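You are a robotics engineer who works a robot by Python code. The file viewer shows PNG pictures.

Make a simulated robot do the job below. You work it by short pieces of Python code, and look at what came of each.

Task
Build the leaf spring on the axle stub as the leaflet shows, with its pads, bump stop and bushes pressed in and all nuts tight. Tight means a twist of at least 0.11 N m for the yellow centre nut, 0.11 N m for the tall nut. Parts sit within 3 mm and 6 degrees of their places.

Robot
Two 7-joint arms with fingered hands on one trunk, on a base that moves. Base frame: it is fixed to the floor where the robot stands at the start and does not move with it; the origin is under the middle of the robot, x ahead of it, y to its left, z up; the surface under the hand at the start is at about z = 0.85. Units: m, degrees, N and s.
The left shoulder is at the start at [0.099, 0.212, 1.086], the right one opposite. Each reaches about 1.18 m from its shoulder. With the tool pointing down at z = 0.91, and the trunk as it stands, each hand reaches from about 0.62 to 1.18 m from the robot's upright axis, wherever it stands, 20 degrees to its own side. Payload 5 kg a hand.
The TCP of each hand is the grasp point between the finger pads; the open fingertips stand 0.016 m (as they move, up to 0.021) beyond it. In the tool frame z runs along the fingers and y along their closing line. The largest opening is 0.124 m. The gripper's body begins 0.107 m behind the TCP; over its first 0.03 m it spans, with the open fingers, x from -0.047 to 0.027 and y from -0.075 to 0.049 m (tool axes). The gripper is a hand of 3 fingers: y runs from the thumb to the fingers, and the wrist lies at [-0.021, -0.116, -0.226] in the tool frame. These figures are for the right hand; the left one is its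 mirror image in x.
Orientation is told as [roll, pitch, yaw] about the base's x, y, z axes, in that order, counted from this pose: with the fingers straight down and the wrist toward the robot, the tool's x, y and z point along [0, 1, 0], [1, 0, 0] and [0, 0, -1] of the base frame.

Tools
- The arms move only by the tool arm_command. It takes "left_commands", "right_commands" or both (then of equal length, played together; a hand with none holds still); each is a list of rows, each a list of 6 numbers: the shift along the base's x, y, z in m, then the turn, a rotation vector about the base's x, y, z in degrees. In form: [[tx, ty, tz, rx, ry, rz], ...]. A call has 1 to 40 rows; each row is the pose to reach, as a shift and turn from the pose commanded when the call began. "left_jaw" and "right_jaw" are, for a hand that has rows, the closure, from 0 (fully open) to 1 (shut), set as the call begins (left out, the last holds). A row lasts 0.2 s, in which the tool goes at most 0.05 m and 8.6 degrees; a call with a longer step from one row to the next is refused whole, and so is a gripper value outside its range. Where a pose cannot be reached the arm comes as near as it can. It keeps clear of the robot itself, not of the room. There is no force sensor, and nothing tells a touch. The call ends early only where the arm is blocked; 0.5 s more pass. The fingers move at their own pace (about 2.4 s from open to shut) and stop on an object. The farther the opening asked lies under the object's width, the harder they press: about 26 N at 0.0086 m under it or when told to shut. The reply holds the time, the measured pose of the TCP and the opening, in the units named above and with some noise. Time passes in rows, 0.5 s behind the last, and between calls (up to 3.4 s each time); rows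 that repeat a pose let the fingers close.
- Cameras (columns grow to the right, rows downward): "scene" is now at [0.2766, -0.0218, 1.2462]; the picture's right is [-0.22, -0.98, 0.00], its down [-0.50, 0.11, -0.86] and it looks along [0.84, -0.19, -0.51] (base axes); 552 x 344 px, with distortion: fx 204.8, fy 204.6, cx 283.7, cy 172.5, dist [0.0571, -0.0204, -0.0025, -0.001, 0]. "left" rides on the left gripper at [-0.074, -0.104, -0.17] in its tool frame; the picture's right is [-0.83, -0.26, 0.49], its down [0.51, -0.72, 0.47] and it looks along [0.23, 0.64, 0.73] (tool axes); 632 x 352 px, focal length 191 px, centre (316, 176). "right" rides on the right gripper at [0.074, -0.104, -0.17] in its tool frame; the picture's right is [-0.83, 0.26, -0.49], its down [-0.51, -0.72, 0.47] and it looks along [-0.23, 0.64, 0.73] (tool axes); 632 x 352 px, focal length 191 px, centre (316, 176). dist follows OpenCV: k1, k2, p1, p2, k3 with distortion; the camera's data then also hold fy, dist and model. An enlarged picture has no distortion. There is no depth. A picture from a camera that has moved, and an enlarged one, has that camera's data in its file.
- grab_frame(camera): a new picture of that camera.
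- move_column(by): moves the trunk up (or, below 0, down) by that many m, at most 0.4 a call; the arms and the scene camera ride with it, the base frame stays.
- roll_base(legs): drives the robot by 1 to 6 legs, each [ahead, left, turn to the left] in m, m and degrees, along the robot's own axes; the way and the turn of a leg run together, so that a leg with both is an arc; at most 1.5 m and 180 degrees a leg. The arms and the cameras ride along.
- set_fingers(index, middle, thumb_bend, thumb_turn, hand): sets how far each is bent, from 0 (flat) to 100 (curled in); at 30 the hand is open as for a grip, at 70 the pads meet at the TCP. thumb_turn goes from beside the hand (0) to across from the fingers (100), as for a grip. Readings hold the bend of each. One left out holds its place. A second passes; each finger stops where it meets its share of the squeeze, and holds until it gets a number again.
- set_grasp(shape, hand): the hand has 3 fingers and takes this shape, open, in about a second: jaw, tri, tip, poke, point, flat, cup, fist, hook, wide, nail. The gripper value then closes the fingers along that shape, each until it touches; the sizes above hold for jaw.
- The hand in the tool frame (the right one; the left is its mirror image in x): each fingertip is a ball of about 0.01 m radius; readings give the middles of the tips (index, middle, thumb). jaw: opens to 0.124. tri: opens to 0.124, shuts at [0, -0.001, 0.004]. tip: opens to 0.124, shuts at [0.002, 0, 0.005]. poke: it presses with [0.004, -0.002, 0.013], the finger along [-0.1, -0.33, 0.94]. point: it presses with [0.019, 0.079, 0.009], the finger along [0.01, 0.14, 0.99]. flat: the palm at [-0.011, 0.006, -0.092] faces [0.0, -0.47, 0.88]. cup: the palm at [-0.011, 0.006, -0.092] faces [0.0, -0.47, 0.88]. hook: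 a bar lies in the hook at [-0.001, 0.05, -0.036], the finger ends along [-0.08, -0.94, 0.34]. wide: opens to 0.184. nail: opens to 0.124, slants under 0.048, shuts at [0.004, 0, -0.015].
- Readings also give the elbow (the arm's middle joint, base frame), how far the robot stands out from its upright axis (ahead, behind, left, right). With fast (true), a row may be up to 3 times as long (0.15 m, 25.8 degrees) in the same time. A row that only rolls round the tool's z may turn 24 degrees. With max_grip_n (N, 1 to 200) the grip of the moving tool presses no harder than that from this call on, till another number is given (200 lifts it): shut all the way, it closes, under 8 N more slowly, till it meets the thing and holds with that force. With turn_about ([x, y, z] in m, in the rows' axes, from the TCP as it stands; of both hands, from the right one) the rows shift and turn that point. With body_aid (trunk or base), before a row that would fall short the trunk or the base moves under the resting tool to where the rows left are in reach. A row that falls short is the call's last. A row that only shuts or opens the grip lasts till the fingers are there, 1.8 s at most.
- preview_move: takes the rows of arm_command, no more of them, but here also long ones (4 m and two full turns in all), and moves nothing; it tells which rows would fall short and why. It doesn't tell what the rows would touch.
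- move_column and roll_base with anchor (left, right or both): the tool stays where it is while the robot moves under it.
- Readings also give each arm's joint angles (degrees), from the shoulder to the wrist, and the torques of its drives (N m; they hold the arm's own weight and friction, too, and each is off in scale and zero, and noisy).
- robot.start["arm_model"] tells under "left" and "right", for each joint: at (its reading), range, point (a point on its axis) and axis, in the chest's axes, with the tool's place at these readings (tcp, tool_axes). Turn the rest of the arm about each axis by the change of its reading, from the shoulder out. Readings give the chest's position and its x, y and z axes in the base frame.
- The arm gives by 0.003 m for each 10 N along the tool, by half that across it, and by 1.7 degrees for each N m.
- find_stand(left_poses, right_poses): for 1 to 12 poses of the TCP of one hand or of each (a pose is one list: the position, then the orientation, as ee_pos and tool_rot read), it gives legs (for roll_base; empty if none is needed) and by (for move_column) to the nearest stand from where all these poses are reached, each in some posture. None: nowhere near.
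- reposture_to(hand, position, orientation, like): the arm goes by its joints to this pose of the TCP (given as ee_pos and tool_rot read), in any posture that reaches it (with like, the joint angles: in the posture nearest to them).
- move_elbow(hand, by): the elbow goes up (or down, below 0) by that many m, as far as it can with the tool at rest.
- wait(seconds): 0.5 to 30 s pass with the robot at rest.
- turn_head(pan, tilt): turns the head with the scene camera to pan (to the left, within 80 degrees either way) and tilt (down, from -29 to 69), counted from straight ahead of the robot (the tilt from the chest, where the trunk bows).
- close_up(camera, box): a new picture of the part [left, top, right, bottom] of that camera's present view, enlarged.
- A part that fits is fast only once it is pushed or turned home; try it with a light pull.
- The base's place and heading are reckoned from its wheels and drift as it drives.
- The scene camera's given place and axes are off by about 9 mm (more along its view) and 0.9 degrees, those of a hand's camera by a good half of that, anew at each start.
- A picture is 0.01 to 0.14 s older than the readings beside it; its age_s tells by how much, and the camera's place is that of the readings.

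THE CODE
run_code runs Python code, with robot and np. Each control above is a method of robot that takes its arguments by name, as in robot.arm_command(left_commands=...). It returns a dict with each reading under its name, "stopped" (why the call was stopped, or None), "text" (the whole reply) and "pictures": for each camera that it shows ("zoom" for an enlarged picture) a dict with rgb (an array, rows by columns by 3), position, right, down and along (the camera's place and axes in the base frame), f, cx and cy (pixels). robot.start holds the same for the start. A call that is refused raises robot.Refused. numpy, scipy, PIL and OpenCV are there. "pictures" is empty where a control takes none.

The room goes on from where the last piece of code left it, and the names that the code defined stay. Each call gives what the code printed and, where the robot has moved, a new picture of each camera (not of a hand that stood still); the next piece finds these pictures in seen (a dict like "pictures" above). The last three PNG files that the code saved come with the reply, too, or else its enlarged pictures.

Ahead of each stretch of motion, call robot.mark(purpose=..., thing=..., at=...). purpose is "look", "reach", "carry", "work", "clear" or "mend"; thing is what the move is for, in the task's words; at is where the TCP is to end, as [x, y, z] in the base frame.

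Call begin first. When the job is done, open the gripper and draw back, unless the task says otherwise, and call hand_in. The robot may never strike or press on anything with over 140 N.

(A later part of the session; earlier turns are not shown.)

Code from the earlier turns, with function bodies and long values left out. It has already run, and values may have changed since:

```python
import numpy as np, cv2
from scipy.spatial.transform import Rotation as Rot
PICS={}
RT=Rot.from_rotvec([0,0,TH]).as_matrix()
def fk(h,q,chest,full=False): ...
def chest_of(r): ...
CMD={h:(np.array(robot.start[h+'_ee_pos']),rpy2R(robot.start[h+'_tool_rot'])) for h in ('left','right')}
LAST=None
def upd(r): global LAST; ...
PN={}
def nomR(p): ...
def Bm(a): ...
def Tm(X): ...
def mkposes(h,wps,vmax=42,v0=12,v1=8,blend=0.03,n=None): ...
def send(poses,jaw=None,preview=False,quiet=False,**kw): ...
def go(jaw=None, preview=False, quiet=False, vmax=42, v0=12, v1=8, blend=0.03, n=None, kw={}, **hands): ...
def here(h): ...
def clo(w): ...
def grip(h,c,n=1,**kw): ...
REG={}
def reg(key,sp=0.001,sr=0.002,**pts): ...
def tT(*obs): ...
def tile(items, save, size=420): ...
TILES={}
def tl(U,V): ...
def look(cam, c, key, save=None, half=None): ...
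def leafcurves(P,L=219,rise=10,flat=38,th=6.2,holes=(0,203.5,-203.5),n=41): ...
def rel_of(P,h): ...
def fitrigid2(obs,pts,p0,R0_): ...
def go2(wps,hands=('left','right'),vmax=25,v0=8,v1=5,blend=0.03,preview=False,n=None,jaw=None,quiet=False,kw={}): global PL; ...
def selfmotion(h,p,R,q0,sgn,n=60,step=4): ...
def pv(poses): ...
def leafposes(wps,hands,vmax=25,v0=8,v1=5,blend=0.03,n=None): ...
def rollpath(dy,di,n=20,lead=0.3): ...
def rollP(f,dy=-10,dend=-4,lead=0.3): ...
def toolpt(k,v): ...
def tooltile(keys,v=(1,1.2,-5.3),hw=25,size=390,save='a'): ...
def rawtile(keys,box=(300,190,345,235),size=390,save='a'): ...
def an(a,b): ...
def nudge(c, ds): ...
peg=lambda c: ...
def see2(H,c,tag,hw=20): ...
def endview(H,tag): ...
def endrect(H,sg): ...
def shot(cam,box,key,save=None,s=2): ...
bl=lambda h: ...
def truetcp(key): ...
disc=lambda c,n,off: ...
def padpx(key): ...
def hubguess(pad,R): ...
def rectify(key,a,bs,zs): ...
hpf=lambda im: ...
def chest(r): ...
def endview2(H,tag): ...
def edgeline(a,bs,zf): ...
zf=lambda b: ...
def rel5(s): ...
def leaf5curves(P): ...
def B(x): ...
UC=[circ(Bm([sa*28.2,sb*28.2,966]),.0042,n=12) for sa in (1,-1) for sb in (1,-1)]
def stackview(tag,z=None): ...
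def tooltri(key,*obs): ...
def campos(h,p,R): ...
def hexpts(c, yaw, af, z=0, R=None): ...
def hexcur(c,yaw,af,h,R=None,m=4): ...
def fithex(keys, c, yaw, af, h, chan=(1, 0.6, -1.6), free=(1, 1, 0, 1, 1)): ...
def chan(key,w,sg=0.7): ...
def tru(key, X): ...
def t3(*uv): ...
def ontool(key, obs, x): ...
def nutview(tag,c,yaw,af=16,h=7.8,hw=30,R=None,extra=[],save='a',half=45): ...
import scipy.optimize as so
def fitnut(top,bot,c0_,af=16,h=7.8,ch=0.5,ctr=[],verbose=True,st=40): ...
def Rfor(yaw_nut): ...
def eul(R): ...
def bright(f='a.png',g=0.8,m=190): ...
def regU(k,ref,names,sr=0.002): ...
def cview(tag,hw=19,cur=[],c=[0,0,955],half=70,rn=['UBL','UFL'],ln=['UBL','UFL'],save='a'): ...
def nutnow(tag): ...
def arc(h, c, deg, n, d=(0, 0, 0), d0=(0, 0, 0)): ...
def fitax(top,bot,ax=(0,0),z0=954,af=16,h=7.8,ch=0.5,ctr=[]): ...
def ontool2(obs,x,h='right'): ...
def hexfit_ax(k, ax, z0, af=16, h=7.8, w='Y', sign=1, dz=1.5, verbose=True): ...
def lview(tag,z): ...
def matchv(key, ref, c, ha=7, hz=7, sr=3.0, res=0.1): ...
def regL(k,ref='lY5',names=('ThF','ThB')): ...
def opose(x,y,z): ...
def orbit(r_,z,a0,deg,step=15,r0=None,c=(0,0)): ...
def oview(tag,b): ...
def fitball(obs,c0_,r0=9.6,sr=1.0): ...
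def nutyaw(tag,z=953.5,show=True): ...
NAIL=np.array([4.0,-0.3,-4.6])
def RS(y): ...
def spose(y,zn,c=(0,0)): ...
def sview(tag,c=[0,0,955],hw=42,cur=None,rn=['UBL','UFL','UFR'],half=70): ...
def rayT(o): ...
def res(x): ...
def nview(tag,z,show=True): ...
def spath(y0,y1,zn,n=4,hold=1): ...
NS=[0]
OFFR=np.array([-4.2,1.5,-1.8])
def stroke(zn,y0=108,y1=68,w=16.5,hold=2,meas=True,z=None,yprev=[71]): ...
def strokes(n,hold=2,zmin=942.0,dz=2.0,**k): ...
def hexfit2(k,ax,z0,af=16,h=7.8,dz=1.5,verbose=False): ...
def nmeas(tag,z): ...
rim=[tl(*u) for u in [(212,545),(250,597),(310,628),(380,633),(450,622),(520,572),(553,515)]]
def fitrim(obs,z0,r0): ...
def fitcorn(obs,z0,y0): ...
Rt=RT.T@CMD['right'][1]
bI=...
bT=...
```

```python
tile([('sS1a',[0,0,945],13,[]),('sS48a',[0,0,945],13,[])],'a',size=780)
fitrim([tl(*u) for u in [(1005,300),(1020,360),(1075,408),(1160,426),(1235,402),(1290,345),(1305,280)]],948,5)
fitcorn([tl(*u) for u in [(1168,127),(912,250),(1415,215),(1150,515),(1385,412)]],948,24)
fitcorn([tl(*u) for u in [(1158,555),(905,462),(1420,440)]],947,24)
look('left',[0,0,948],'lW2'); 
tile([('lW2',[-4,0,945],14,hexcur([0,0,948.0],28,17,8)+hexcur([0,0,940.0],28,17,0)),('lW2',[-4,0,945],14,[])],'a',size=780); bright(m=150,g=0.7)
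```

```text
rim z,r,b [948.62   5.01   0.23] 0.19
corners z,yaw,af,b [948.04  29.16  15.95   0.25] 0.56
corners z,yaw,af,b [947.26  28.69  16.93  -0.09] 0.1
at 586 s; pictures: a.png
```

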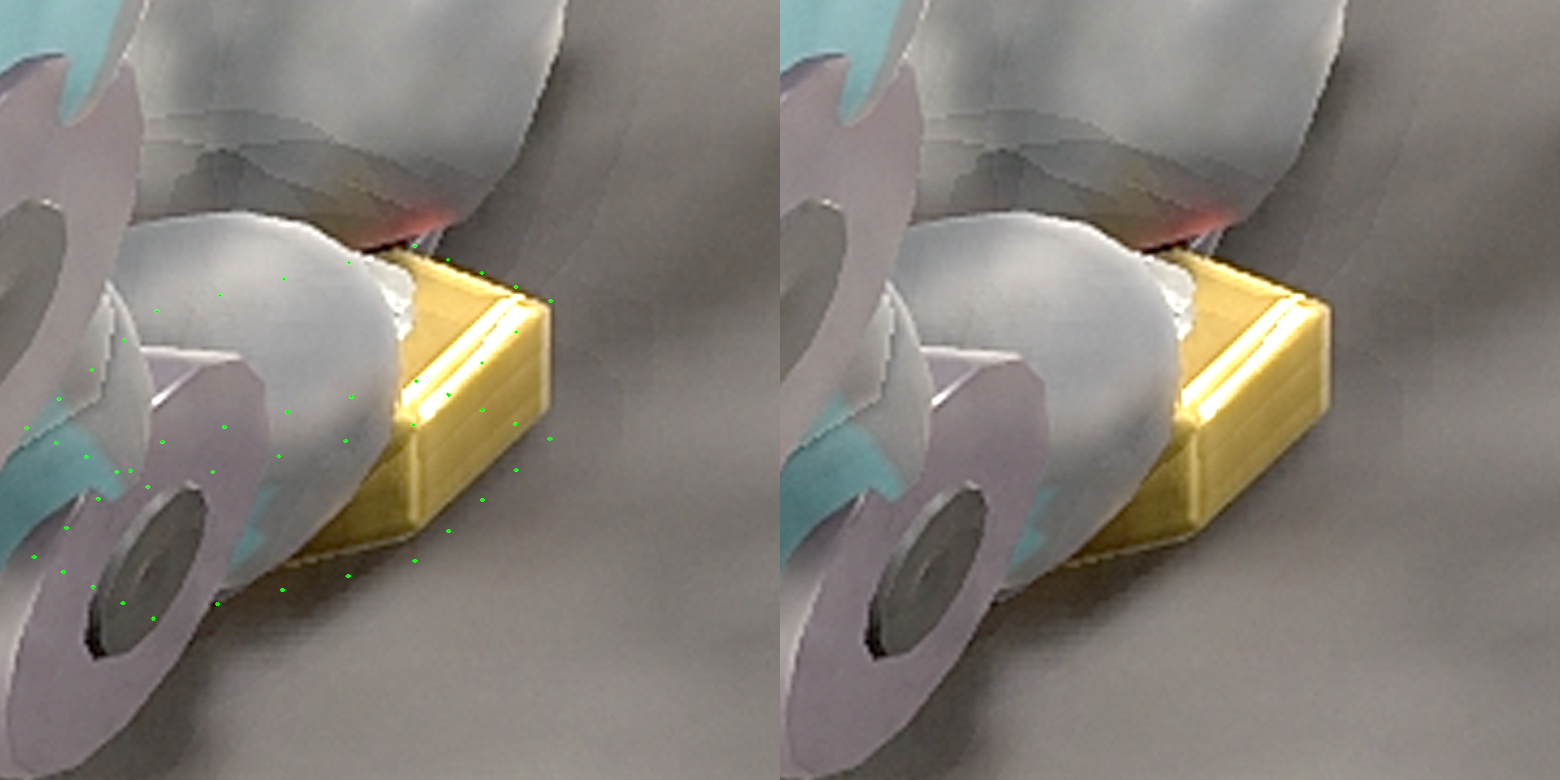

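```python
def taus(n=8,h='right'):
    o=[];f=[];e=[]
    for i in range(n):
        r=upd(robot.wait(seconds=0.5)); o.append(r[h+'_joint torques']); f.append(r[h+'_fingertips']); e.append(list(Tm(r[h+'_ee_pos']))+list(r[h+'_tool_rot']))
    o=np.array(o); print('tau',o.mean(0).round(2),'sd',o.std(0).round(2)); print('tips',(np.mean(f,0)*1000).round(1).tolist(),'pose',np.mean(e,0).round(2)); return o.mean(0)
def wrench(dtau,h='right'):
    ch_=chest_of(LAST); pp,RR,pts,axs=fk(h,np.array(LAST[h+'_joint angles']),ch_,True)
    c_=Bm([0,0,945]); J=np.hstack([np.cross(axs,c_-pts),axs])
    w=1/np.array([1,1,1,.6,.15,.15,.1]); x=np.linalg.lstsq(J*w[:,None],dtau*w,rcond=None)[0]
    r_=c_-pts[5]; L=np.linalg.norm(r_); M=np.linalg.solve(axs[4:],dtau[4:])
    x3=np.linalg.lstsq(np.c_[J[:,:3],J[:,5]]*w[:,None],dtau*w,rcond=None)[0]
    print('force on nut (table)',(x[:3]@RT).round(1),'moment',(x[3:]@RT).round(2),'| F+Mz only',(x3[:3]@RT).round(1),x3[3].round(3),'| wrist twist',(M@r_/r_[2]).round(3),'wrist F',(np.cross(M,r_)/L**2@RT).round(1))
tA=taus(8)
r=grip('right',clo(16.5),quiet=True)
tB=taus(8)
wrench(tA-tB)
```

```text
tau [27.97 -6.8  14.02 -1.62  0.94  1.37  0.37] sd [0.54 0.5  0.45 0.9  0.16 0.1  0.1 ]
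tips [[5.7, 14.9, -14.6], [-11.7, -3.6, -71.7], [1.3, -17.3, -16.9]] pose [  2.5   -0.42 940.72  -0.03  -4.18  45.16]
tau [29.81 -5.16 14.71 -4.74 -0.01  1.19  0.12] sd [0.56 0.51 0.4  0.5  0.06 0.05 0.08]
tips [[4.6, 17.6, -14.7], [-13.0, -4.4, -57.1], [2.2, -18.9, -17.0]] pose [  0.49   0.4  938.5   -0.1   -4.11  45.2 ]
force on nut (table) [-4.8  1.6 -2.4] moment [ 0.22 -0.05 -0.09] | F+Mz only [-4.6  2.4 -2.1] -0.101 | wrist twist -0.096 wrist F [-4.7  1.1  0. ]
at 595 s; pictures: scene, right
```

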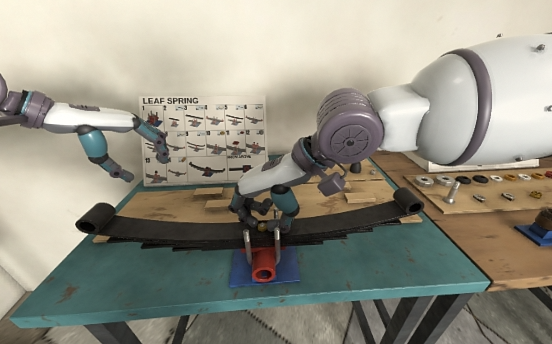

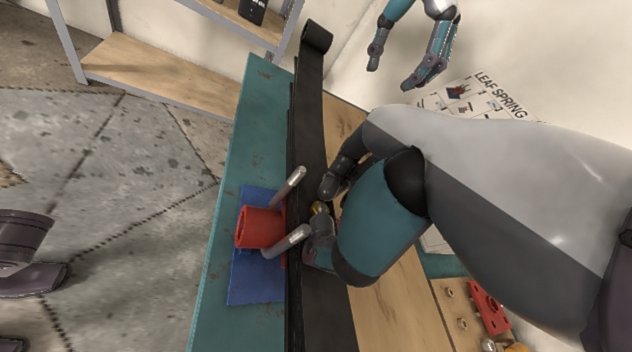

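```python
print('nut now',nmeas('T0',948.7))
OFFR=OFFR+np.array([-1.2,0,0]); zn=945.2
ps=spath(68,108,zn,n=5,hold=0)
r=send({'right':ps},quiet=True); print('nut',nmeas('T1',948.7))
t0_=taus(5)
r=send({'right':spath(108,88,zn,n=3,hold=3)},{'right':1.0},quiet=True); print(r['right_fingertips'],r['right_gripper_width'],r['right_joint torques'])
print('nut',nmeas('T2',948.7))
t1_=taus(6); print('nut',nmeas('T3',948.7))
tile([('sT%d'%i,[0,0,950],22,[]) for i in range(4)],'a',size=400); bright()
```

```text
nut now (np.float64(948.6375), np.float64(27.75))
nut (np.float64(948.7625), np.float64(22.875))
tau [33.73 -1.87 16.04 -3.47  0.89  0.82  0.09] sd [0.57 0.49 0.28 0.42 0.05 0.05 0.1 ]
tips [[4.6, 17.6, -14.7], [-13.0, -4.4, -57.1], [3.3, -19.3, -17.2]] pose [ -2.93   3.92 939.     0.4   -3.94  85.22]
[[0.0064, 0.0153, -0.0129], [-0.0133, -0.0027, -0.0699], [0.0002, -0.0166, -0.0159]] 0.0089 [31.12, -3.95, 15.06, -4.66, 0.02, 1.49, -0.02]
nut (np.float64(948.325), np.float64(16.5))
tau [30.36 -4.34 14.57 -5.16  0.14  1.21  0.19] sd [0.57 0.34 0.45 0.17 0.11 0.06 0.05]
tips [[6.4, 15.3, -12.9], [-13.1, -3.0, -71.0], [0.7, -17.0, -16.1]] pose [ -2.62   2.62 940.57   0.27  -3.9   65.5 ]
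nut (np.float64(948.325), np.float64(14.625))
at 605 s; pictures: scene, right, a.png
```

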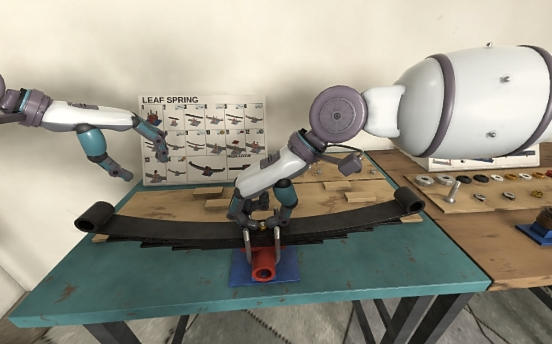

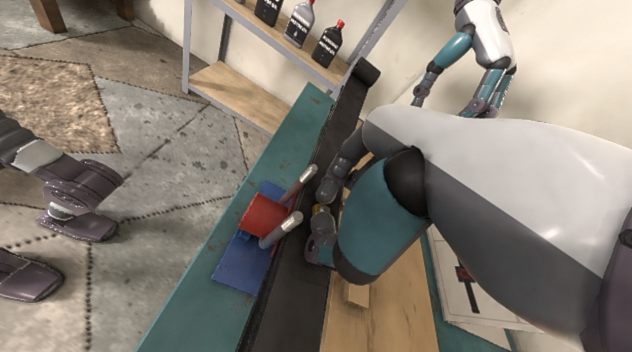

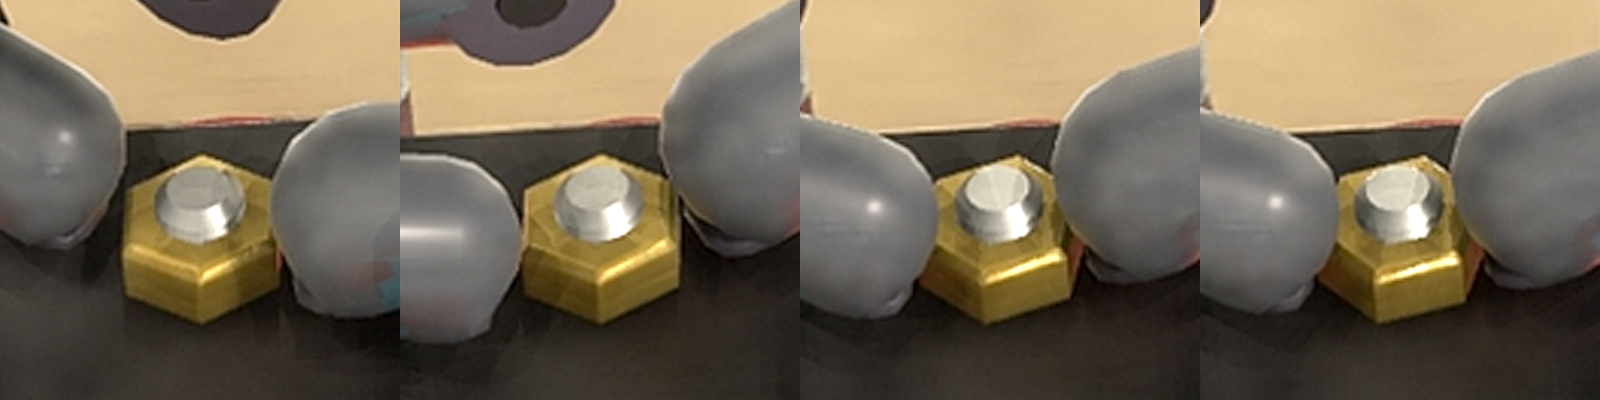

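```python
r=send({'right':spath(88,68,zn,n=4,hold=0)},quiet=True); print(r['right_fingertips'],r['right_gripper_width'],r['right_joint torques'])
print('nut',nmeas('T4',948.5))
t2_=taus(6); print('nut',nmeas('T5',948.5))
wrench(t2_-tB)
tile([('sT%d'%i,[0,0,950],22,[]) for i in (3,4,5)],'a',size=500); bright()
```

```text
[[0.0064, 0.0153, -0.0129], [-0.0131, -0.0031, -0.0712], [-0.0001, -0.0168, -0.0161]] 0.0086 [29.05, -4.37, 13.93, -6.68, -0.75, 0.97, 0.26]
nut (np.float64(948.375), np.float64(6.75))
tau [29.43 -4.79 13.64 -7.03 -0.63  1.06  0.16] sd [0.56 0.38 0.47 0.39 0.07 0.07 0.05]
tips [[6.4, 15.3, -12.9], [-13.1, -3.1, -71.2], [2.2, -17.4, -15.6]] pose [ -3.61   2.44 940.7    0.2   -3.82  45.8 ]
nut (np.float64(948.625), np.float64(6.375))
force on nut (table) [ 4.5  1.1 -2.1] moment [-0.1   0.15 -0.16] | F+Mz only [ 4.   0.7 -2.2] -0.248 | wrist twist -0.231 wrist F [ 3.9 -0.8  0.1]
at 609 s; pictures: scene, right, a.png
```

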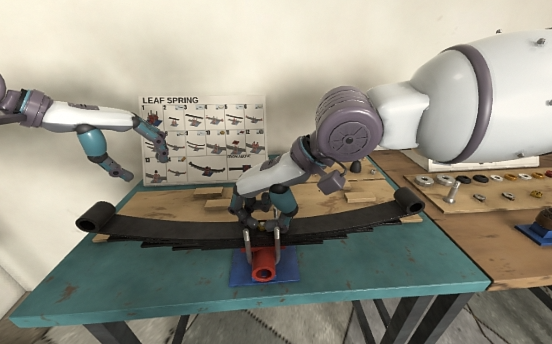

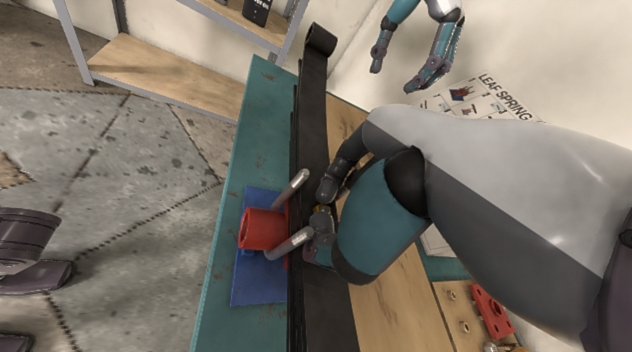

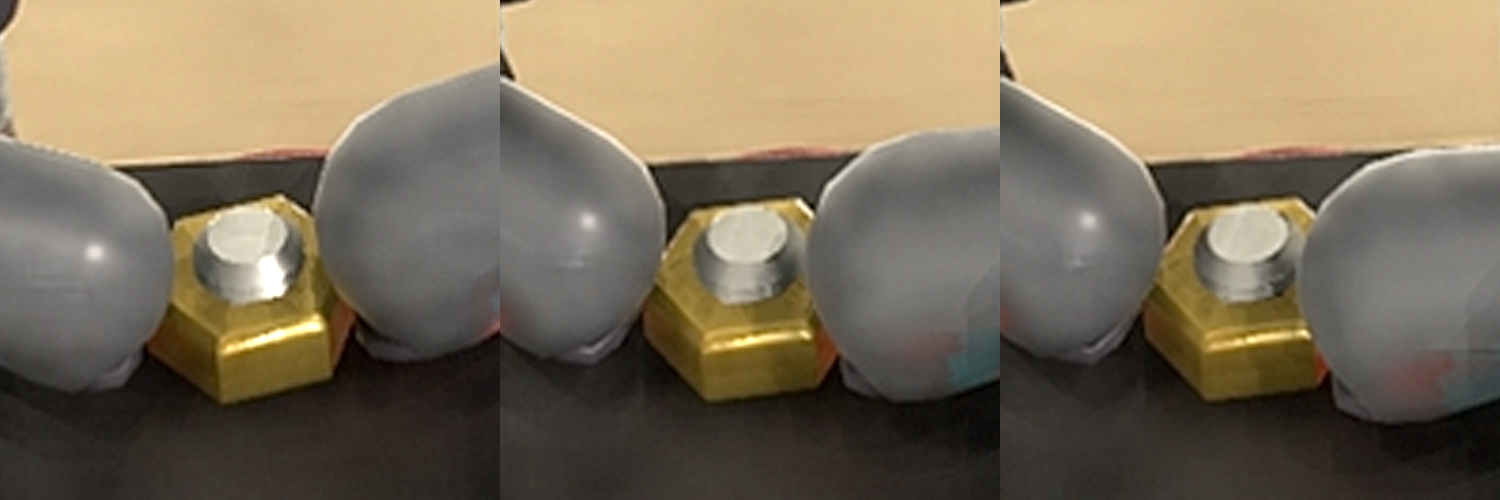

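```python
OFFR=OFFR+np.array([0.5,0,0])
ps=spath(68,104,zn,n=5); ps[0]=CMD['right']
r=send({'right':ps},{'right':clo(16.5)},quiet=True); print('nut',nmeas('T6',948.5))
r=send({'right':spath(104,76,zn,n=6,hold=3)},{'right':1.0},quiet=True); print(r['right_fingertips'],r['right_gripper_width'],r['right_joint torques'])
print('nut',nmeas('T7',948.5))
t3_=taus(8); print('nut',nmeas('T8',948.5))
tile([('sT%d'%i,[0,0,950],22,[]) for i in (5,6,7,8)],'a',size=400); bright()
```

```text
nut (np.float64(948.5), np.float64(4.125))
[[0.0064, 0.0144, -0.0126], [-0.012, -0.0038, -0.0655], [0.0023, -0.0175, -0.0166]] 0.0081 [29.67, -4.84, 14.11, -3.27, 0.19, 0.23, 0.1]
nut (np.float64(948.125), np.float64(58.125))
tau [28.75 -4.42 13.49 -3.21  0.51  0.21  0.08] sd [0.56 0.76 0.67 0.78 0.27 0.09 0.06]
tips [[6.8, 14.2, -12.8], [-12.2, -2.3, -70.0], [3.6, -17.3, -16.7]] pose [  0.53   0.62 941.67   0.32  -4.28  53.14]
nut (np.float64(948.1875), np.float64(55.5))
at 619 s; pictures: scene, right, a.png
```

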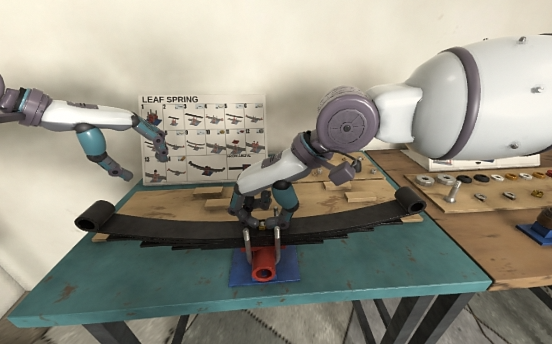

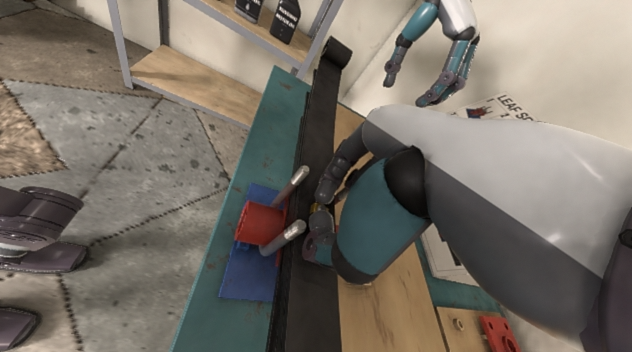

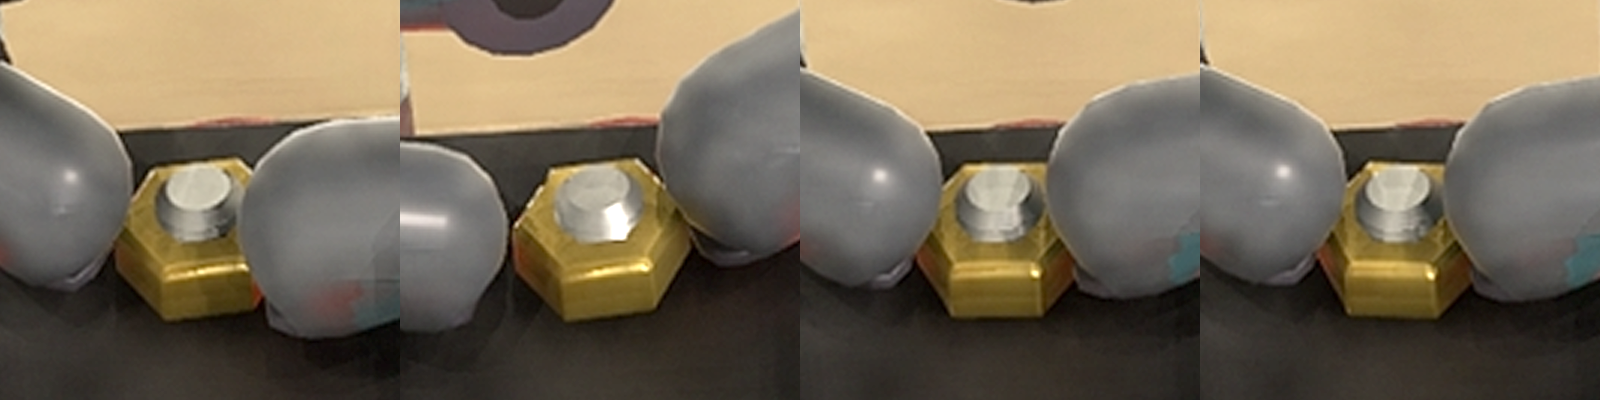

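```python
r=send({'right':spath(76,67,zn,n=3,hold=0)},quiet=True); print(r['right_fingertips'],r['right_gripper_width'],r['right_joint torques'])
print('nut',nmeas('T9',948.3))
def stroke2(y_prev,y0,y1,zn,hold=3,n=None):
    NS[0]+=1; k='S%d'%NS[0]
    ps=spath(y_prev,y0,zn,n=int(np.ceil(abs(y0-y_prev)/8.4))); ps[0]=CMD['right']
    r=send({'right':ps},{'right':clo(16.5)},quiet=True); a_=nmeas(k+'a',948.3)
    r=send({'right':spath(y0,y1,zn,n=n or int(np.ceil(abs(y0-y1)/7)),hold=hold)+[(Bm(spose(y1,zn)[0]),RS(y1))]*2},{'right':1.0},quiet=True); b_=nmeas(k+'b',948.3); f1=r['right_fingertips']
    print(NS[0],'open z %.2f yaw %.0f | turned z %.2f yaw %.0f'%(*a_,*b_),'w',r['right_gripper_width'],'x',[round(f1[i][0]*1000,1) for i in (0,2)],'tcp-cmd',(Tm(r['right_ee_pos'])-here('right')[0]).round(1),r['right_joint torques'])
stroke2(67,109,67,zn)
stroke2(67,109,67,zn)
tile([('sS%d%s'%(i,j),[0,0,950],22,[]) for i in (NS[0]-1,NS[0]) for j in 'ab'],'a',size=400); bright()
```

```text
[[0.0047, 0.0136, -0.0128], [-0.0124, -0.0019, -0.0708], [0.004, -0.0174, -0.0166]] 0.0076 [28.62, -4.94, 12.76, -5.54, -0.1, 0.09, -0.06]
nut (np.float64(948.2375), np.float64(42.75))
49 open z 948.42 yaw 50 | turned z 948.17 yaw 39 w 0.0106 x [5.6, 0.0] tcp-cmd [-0.   1.9  1.8] [30.34, -4.9, 15.05, -4.41, 0.16, 0.84, 0.15]
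50 open z 948.46 yaw 48 | turned z 948.14 yaw 41 w 0.0097 x [8.4, 1.7] tcp-cmd [ 2.5 -0.6  2.1] [28.49, -7.2, 12.95, 0.13, 1.51, 0.9, 0.35]
at 636 s; pictures: scene, right, a.png
```

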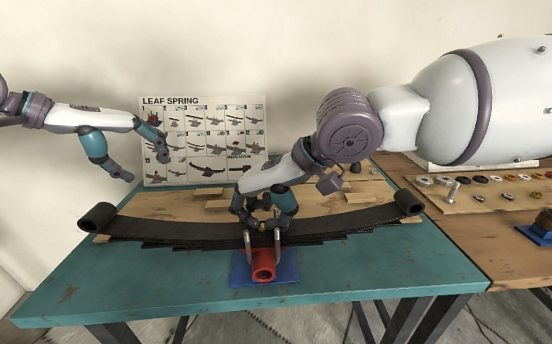

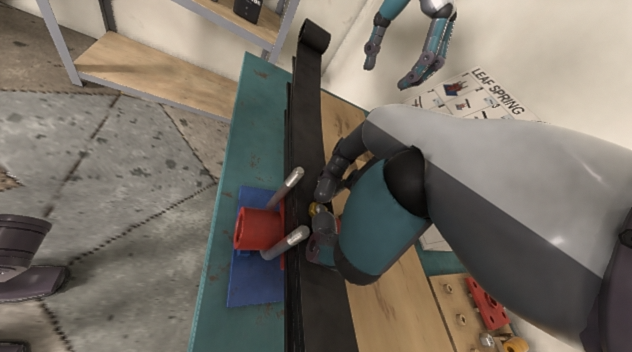

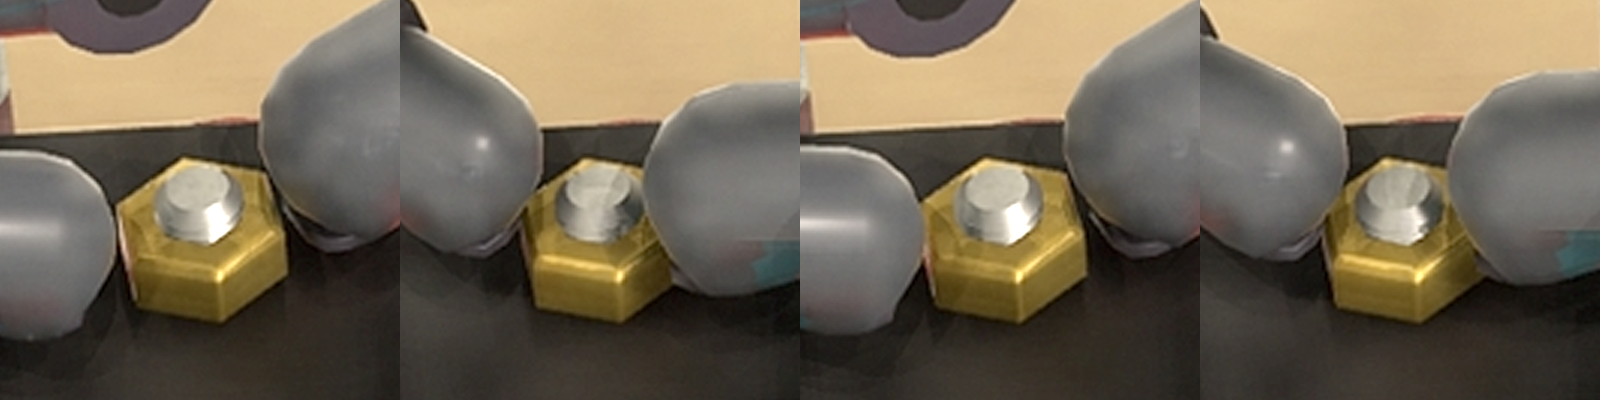

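```python
OFF90=OFFR.copy(); OFF0=np.array([0.0,1.5,-1.6])
robot.mark(purpose='reach',thing='yellow centre nut',at=list(Bm(spose(14,945.2)[0])))
p,R=here('right')
OFFR=OFF0.copy()
W_=[(Bm(p_),R_) for p_,R_ in [(p+[0,0,19],R),spose(45,966),spose(14,964),spose(14,951)]]
ps=[CMD['right']]+mkposes('right',W_,vmax=42,v0=12,v1=5,blend=0.003)
print(pv({'right':ps}))
r=send({'right':ps},{'right':clo(17)})
look('left',[0,0,955],'lU1'); look('right',[0,0,950],'rU1',half=70)
tile([(k+'U1',[0,0,955],42,UC) for k in 'lr'],'a',size=790); bright()
```

```text
every row is in reach
clock 640.3 stopped None
right T [  1.7  -2.1 944.4] rpy [ 0.2 -4.  14.1] w 0.0174 nail bend [73.0, 93.0, 50.0, 100.0] 
   tips [[0.0047, 0.0177, -0.0144], [-0.0122, -0.0038, -0.0568], [0.0017, -0.0199, -0.0172]] 
   q [150.8, 36.6, -101.1, 136.8, 64.2, -76.1, 91.6] tau [29.65, -4.13, 12.5, -5.73, -1.21, -0.22, 0.06] elbow [-0.108 -0.492  1.24 ]
at 640 s; pictures: scene, right, a.png
```

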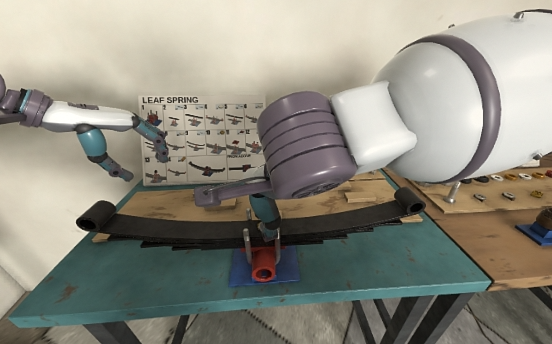

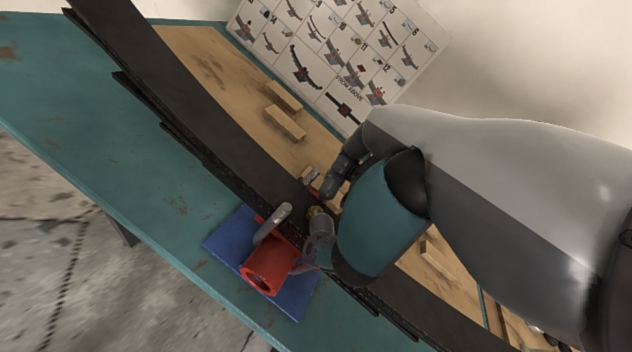

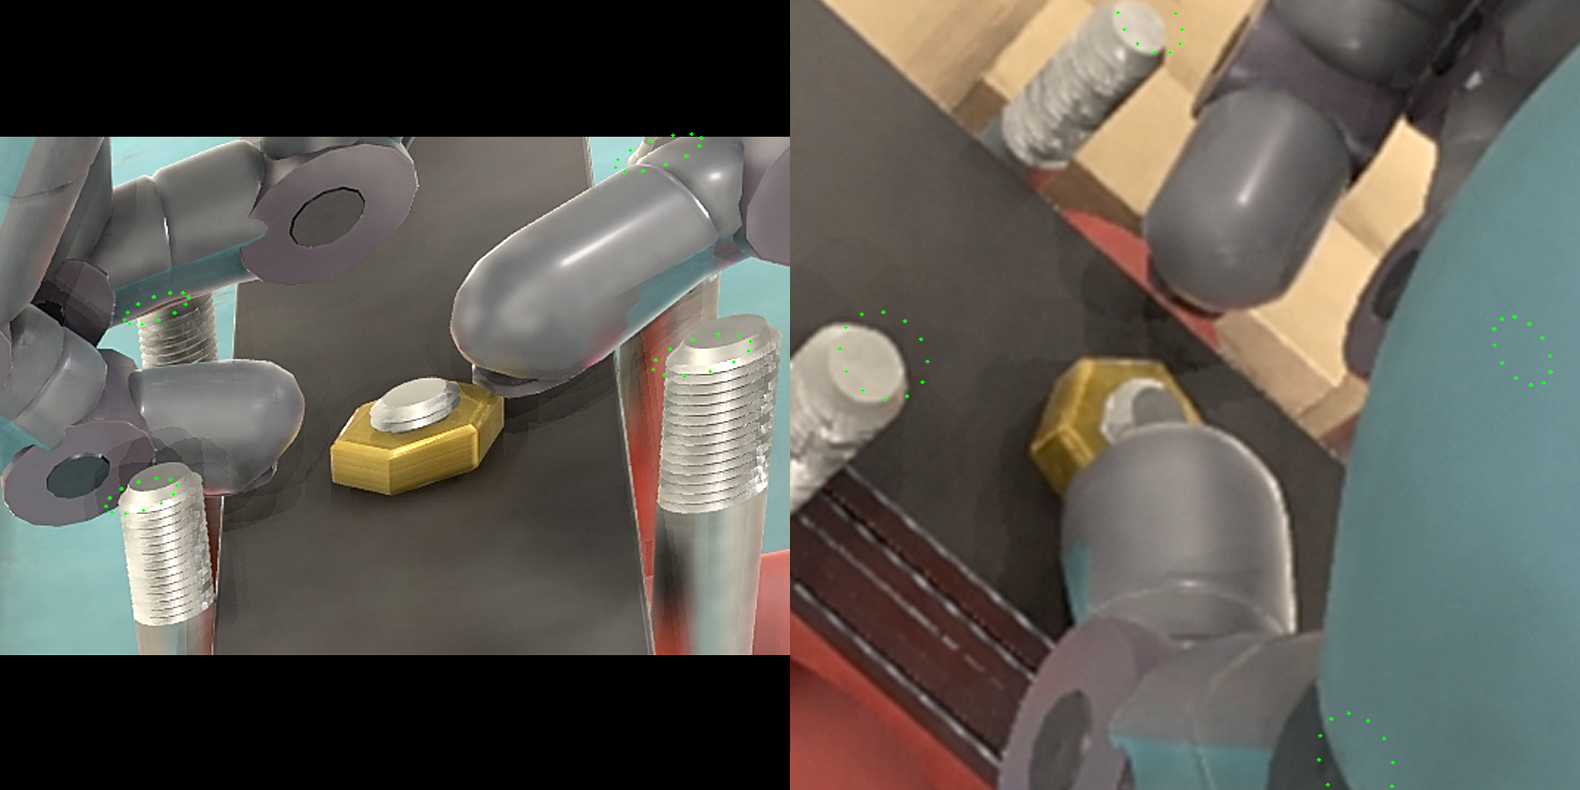

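```python
reg('lU1',sp=0.003,sr=0.005,UBL=tl(158,481)[1:],UFL=tl(724,333)[1:],CB=tl(421,393)[1:])
reg('rU1',sp=0.004,UBL=tl(1137,31)[1:],UFL=tl(866,368)[1:],CB=tl(1156,410)[1:])
bI=fitball([tl(*u) for u in [(303,405),(290,372),(255,360),(290,445),(1145,235),(1158,275),(1215,308),(1280,295),(1155,195)]],[19,4,961.],9.6,0.3)
bT=fitball([tl(*u) for u in [(452,325),(465,280),(462,355),(500,378),(1063,520),(1085,470),(1130,435),(1190,424),(1250,447),(1285,500)]],[-15,-4,961.],11,0.3)
Rt=RT.T@CMD['right'][1]; print('mid',((bI+bT)/2).round(1),'tool rel',(Rt.T@(bI-[0,0,951])).round(1),(Rt.T@(bT-[0,0,951])).round(1),'true',truetcp('rU1').round(1),'cmd',here('right')[0].round(1))
fitcorn([tl(*u) for u in [(332,484),(391,494),(477,469),(503,432)]],941,45)
fitcorn([tl(*u) for u in [(332,447),(391,458),(477,432),(503,396)]],947,45)
TS=dict(TILES); tile([('lY5',[0,0,945],13,[]),('lU1',[0,0,945],13,[])],'a',size=780); bright(m=150,g=0.7)
```

```text
reg lU1 [ -1.6   2.2  -1.2  -4.  -10.5   8. ] res 4.0
reg rU1 [ 0.7 -0.8  1.9  0.3  0.7 -0.3] res 2.4
ball [ 21.9   5.6 958.8   9.5] res 0.29
ball [-14.9  -6.8 958.2  11.2] res 0.33
mid [  3.5  -0.6 958.5] tool rel [ 0.1 23.1 -6.2] [ -3.  -15.6  -8.3] true [  2.8  -1.7 946.1] cmd [  1.6  -2.2 944.8]
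corners z,yaw,af,b [1115.2    41.71    2.78  274.89] 0.07
corners z,yaw,af,b [1119.62   42.34    2.48  280.37] 0.08
at 640 s; pictures: a.png
```

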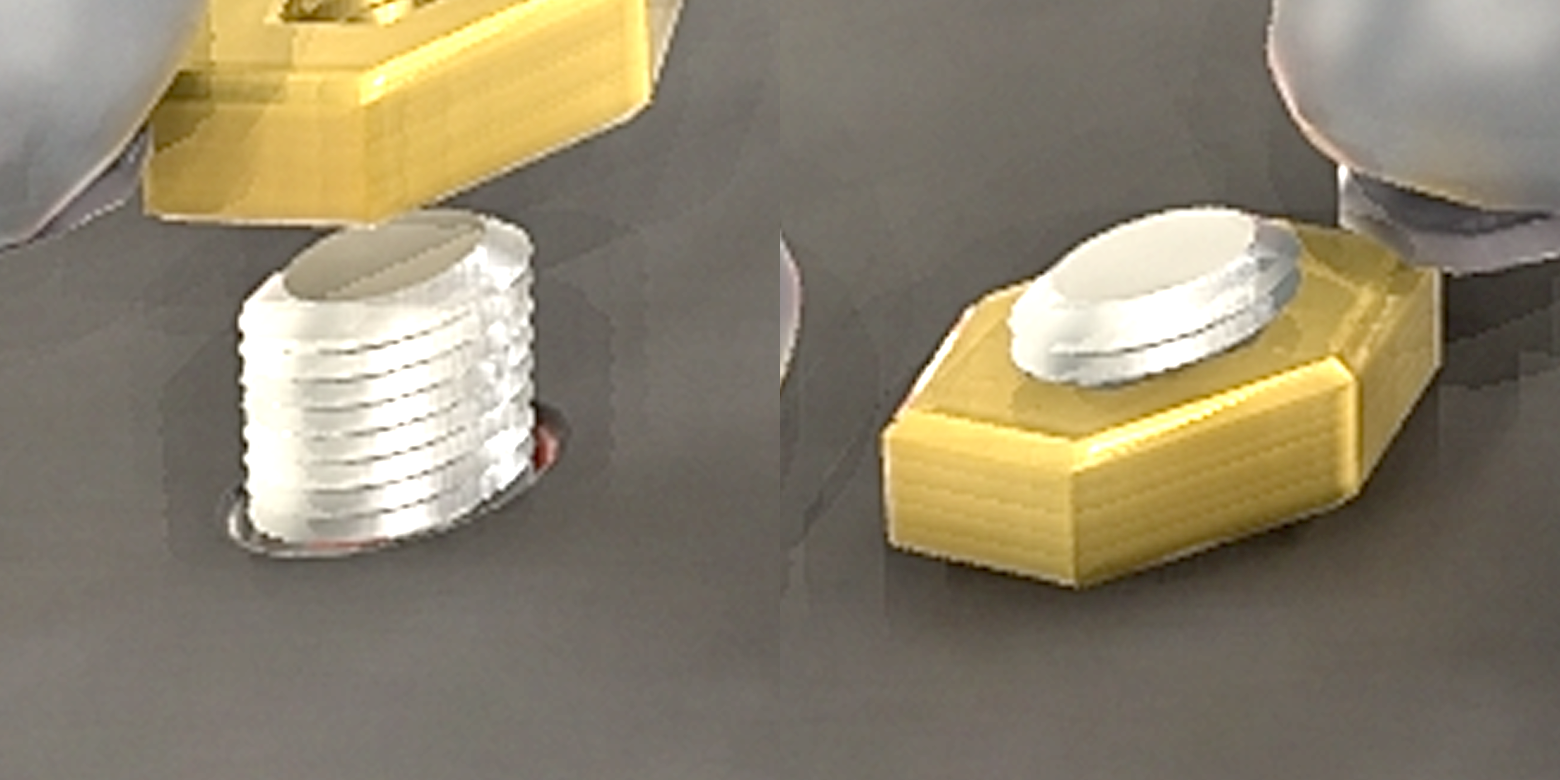

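```python
OFFR=np.array([-4.0,1.7,-0.3]); OFF0=OFFR.copy(); zn=945.4
robot.mark(purpose='work',thing='yellow centre nut',at=list(Bm(spose(-20,zn)[0])))
r=go(right=[spose(14,949),spose(14,zn)],vmax=4,v0=4,v1=3,blend=0.001,quiet=True)
def lmeas(tag):
    k='l'+tag; look('left',[0,0,950],k); x0=PN[PICS['lU1']['pose']]; p=PICS[k]; b=PICS['lU1']
    PN[p['pose']]=np.r_[np.array(b['position'])-p['position']+x0[:3],(Rot.from_rotvec(x0[3:])*Rot.from_matrix(nomR(b)@nomR(p).T)).as_rotvec()]
    regL(k,'lU1',('ThF','ThB')); return k
lmeas('V0')
r=send({'right':spath(14,-4,zn,n=4,hold=4)+[(Bm(spose(-4,zn)[0]),RS(-4))]},{'right':1.0},quiet=True); print(r['right_fingertips'],r['right_gripper_width'],r['right_joint torques'],(Tm(r['right_ee_pos'])-here('right')[0]).round(1)); lmeas('V1')
r=send({'right':spath(-4,-20,zn,n=4,hold=0)+[(Bm(spose(-20,zn)[0]),RS(-20))]},quiet=True); print(r['right_fingertips'],r['right_gripper_width'],r['right_joint torques'],(Tm(r['right_ee_pos'])-here('right')[0]).round(1),r['right_joint angles']); lmeas('V2')
tile([('lV%d'%i,[0,0,947],20,[]) for i in range(3)],'a',size=530); bright()
```

```text
[[0.0061, 0.0155, -0.014], [-0.0118, -0.0025, -0.0707], [-0.0005, -0.016, -0.016]] 0.0088 [29.2, -1.82, 11.61, -3.17, 0.12, -0.1, 0.1] [0.6 1.2 1.8]
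[[0.0061, 0.0155, -0.014], [-0.0118, -0.0025, -0.0707], [-0.001, -0.0161, -0.0156]] 0.0086 [28.1, 0.35, 11.85, -2.58, 0.82, -1.04, 0.06] [1.8 1.3 3.6] [152.3, 24.6, -101.6, 133.2, 73.3, -97.7, 125.2]
at 645 s; pictures: scene, right, a.png
```

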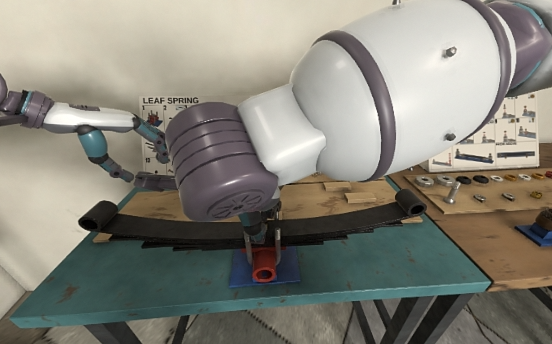

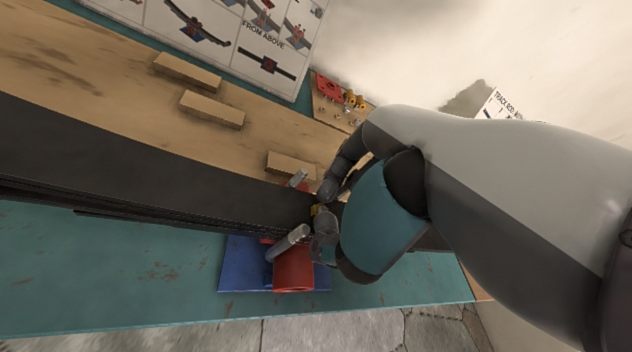

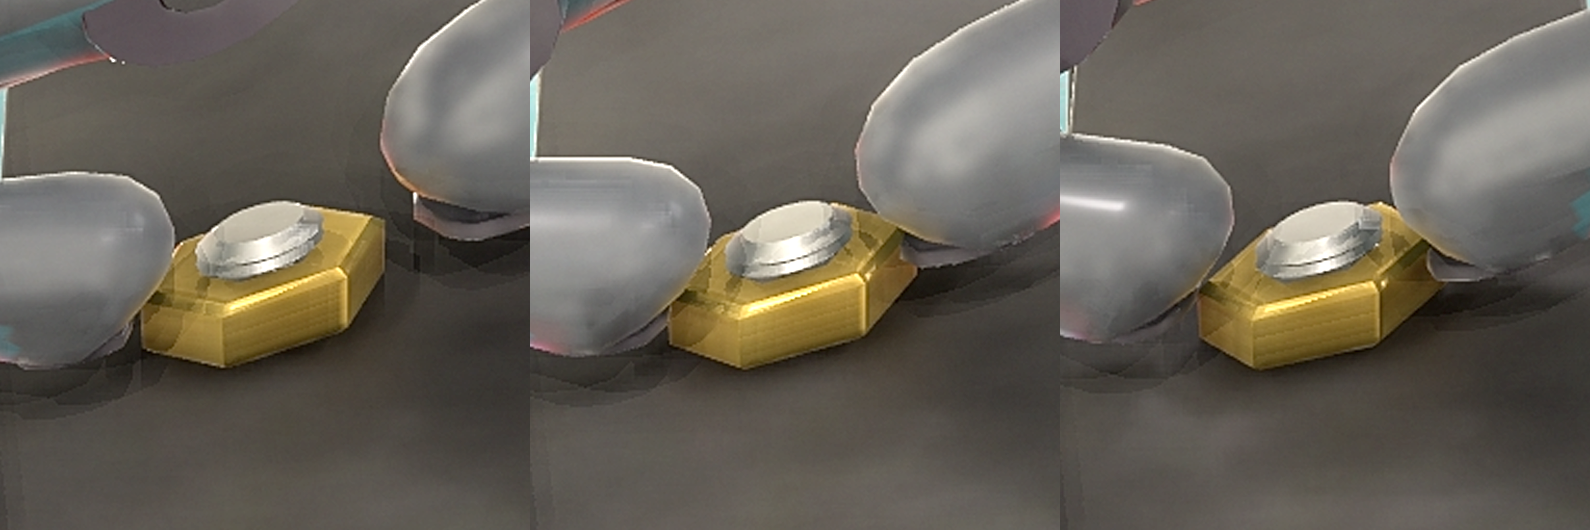

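```python
tA=taus(8); lmeas('V3')
r=grip('right',clo(16.5),quiet=True)
tB=taus(8); lmeas('V4')
wrench(tA-tB)
tile([('lV%d'%i,[0,0,947],20,[]) for i in (2,3,4)],'a',size=530); bright()
```

```text
tau [29.52 -1.02 12.42 -4.35 -0.19 -0.78  0.16] sd [0.77 1.14 1.08 1.03 0.66 0.79 0.13]
tips [[7.5, 15.7, -13.1], [-11.8, -2.5, -70.7], [3.6, -15.7, -15.9]] pose [ -4.19  -2.48 943.35  -0.01  -4.14 -42.42]
tau [30.84  0.1  12.98 -5.64 -1.12 -0.94  0.12] sd [0.49 0.41 0.33 0.35 0.07 0.07 0.04]
tips [[5.5, 18.8, -13.9], [-11.3, -5.3, -56.5], [3.4, -19.1, -15.9]] pose [ -4.5   -2.17 942.8    0.1   -4.1  -42.8 ]
force on nut (table) [-3.2  1.4 -1.8] moment [-0.32 -0.01 -0.42] | F+Mz only [-3.2 -0.  -1.7] -0.223 | wrist twist -0.221 wrist F [-3.1 -0.6 -1.9]
at 655 s; pictures: scene, right, a.png
```

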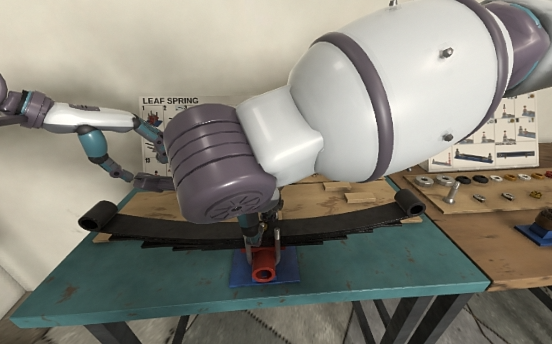

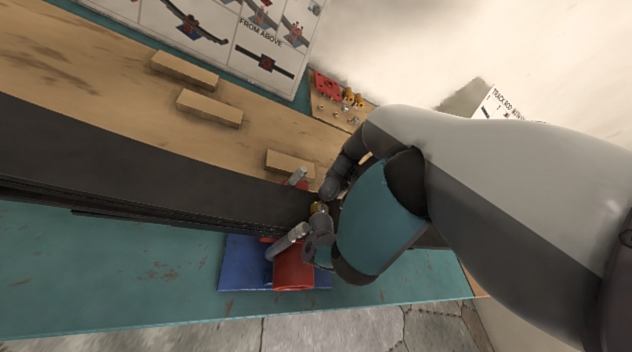

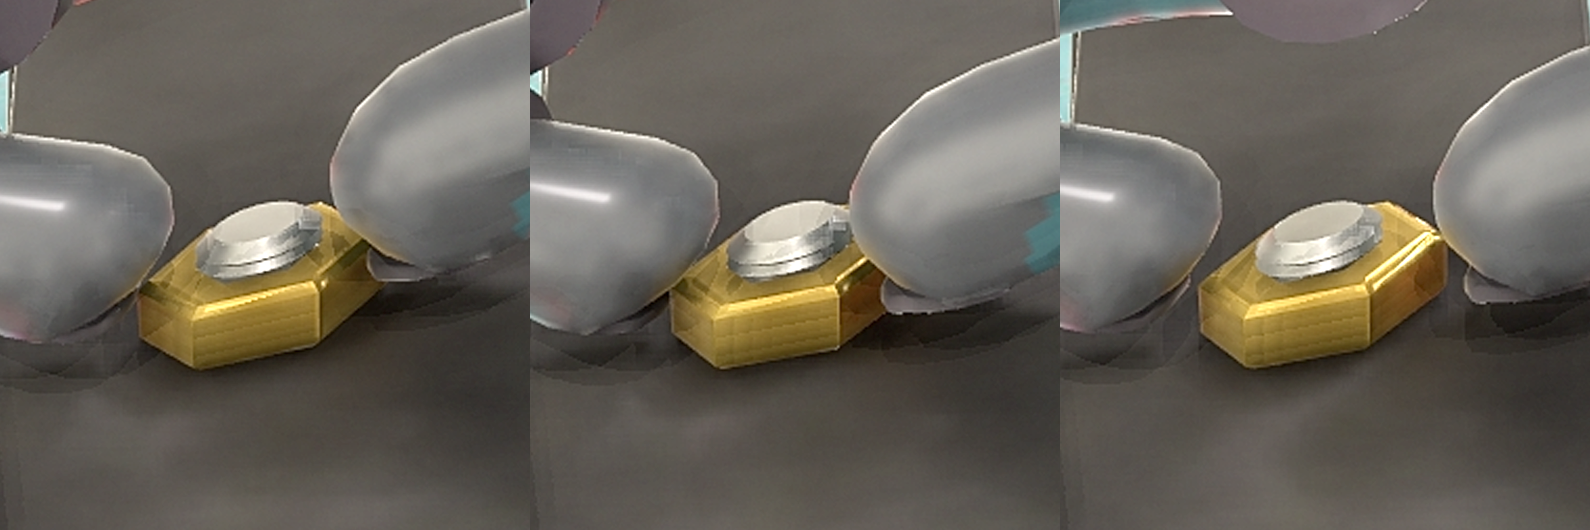

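```python
zn=944.2; OFFR=OFFR+np.array([1.0,0.5,0])
r=send({'right':spath(-20,2,zn,n=3,hold=0)},quiet=True)
r=send({'right':spath(2,-12,zn,n=3,hold=5)},{'right':1.0},quiet=True); print(r['right_fingertips'],r['right_gripper_width'],r['right_joint torques'],(Tm(r['right_ee_pos'])-here('right')[0]).round(1)); lmeas('V5')
tA=taus(8); lmeas('V6')
tile([('lV%d'%i,[0,0,947],20,[]) for i in (4,5,6)],'a',size=530); bright()
```

```text
[[0.0063, 0.0145, -0.014], [-0.0115, -0.0021, -0.0674], [0.0008, -0.0168, -0.0162]] 0.0089 [29.76, -1.33, 12.9, -5.07, -0.68, -0.04, 0.16] [ 0.8 -0.2  2.6]
tau [29.24 -1.42 12.2  -4.13 -0.49 -0.46  0.08] sd [0.42 0.9  0.72 0.45 0.4  0.44 0.09]
tips [[6.7, 15.2, -13.6], [-11.8, -2.6, -70.7], [2.1, -15.9, -15.8]] pose [ -3.02  -2.25 941.49   0.22  -3.9  -34.78]
at 662 s; pictures: scene, right, a.png
```

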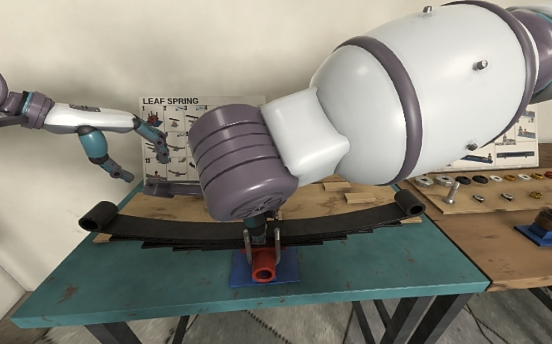

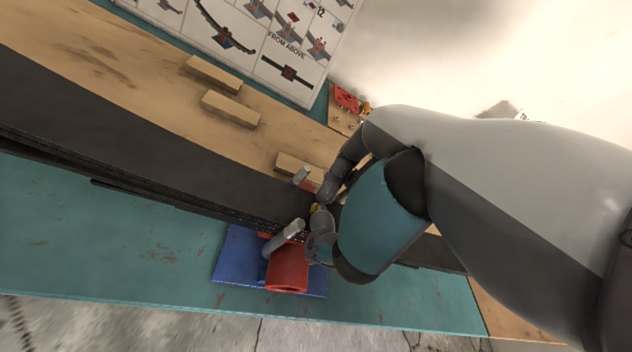

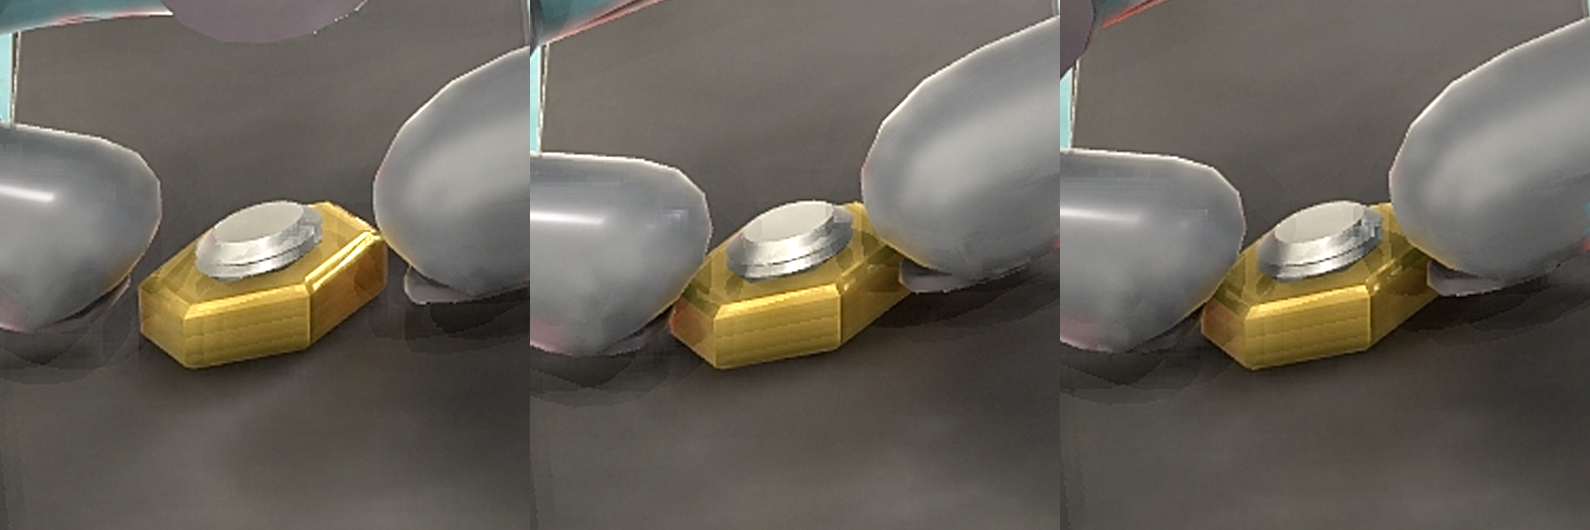

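```python
def twistser(n):
    o=[]
    for i in range(n): r=upd(robot.wait(seconds=0.5)); o.append(r['right_joint torques'])
    return np.array(o)
def twist_of(dtau,c=[0,0,945]):
    pp,RR,pts,axs=fk('right',np.array(LAST['right_joint angles']),chest_of(LAST),True)
    r_=pp+RR@(NAIL/1000)-pts[5]; M=np.linalg.solve(axs[4:],np.atleast_2d(dtau)[:,4:].T).T
    return (M@r_/r_[2]).round(2),(np.cross(M,r_)/(r_@r_)@RT).round(1)
r=send({'right':spath(-12,-22,zn,n=2,hold=0)},quiet=True); print(r['right_fingertips'],r['right_gripper_width']); lmeas('V7')
SA=np.vstack([r['right_joint torques'],twistser(5)]); print(LAST['right_fingertips']); lmeas('V8')
r=grip('right',clo(16.5),quiet=True)
SB=twistser(6); lmeas('V9')
tw,F_=twist_of(SA-SB.mean(0)); print(tw,F_.tolist()); print(twist_of(SB-SB.mean(0))[0])
tile([('lV%d'%i,[0,0,947],20,[]) for i in (7,8,9)],'a',size=530); bright()
```

```text
[[0.006, 0.0156, -0.0124], [-0.0118, -0.0026, -0.071], [0.0023, -0.0158, -0.0156]] 0.0078
[[0.006, 0.0156, -0.0124], [-0.0118, -0.0026, -0.071], [0.0023, -0.0158, -0.0156]]
[-0.3  -0.32 -0.24 -0.29 -0.31 -0.39] [[-4.1, 0.9, -2.6], [-4.9, 0.0, -3.0], [-4.8, -0.4, -2.9], [-4.7, -0.2, -2.9], [-4.4, -0.1, -2.7], [-5.0, 0.0, -3.1]]
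[ 0.08  0.05 -0.03  0.02 -0.08 -0.03]
at 670 s; pictures: scene, right, a.png
```

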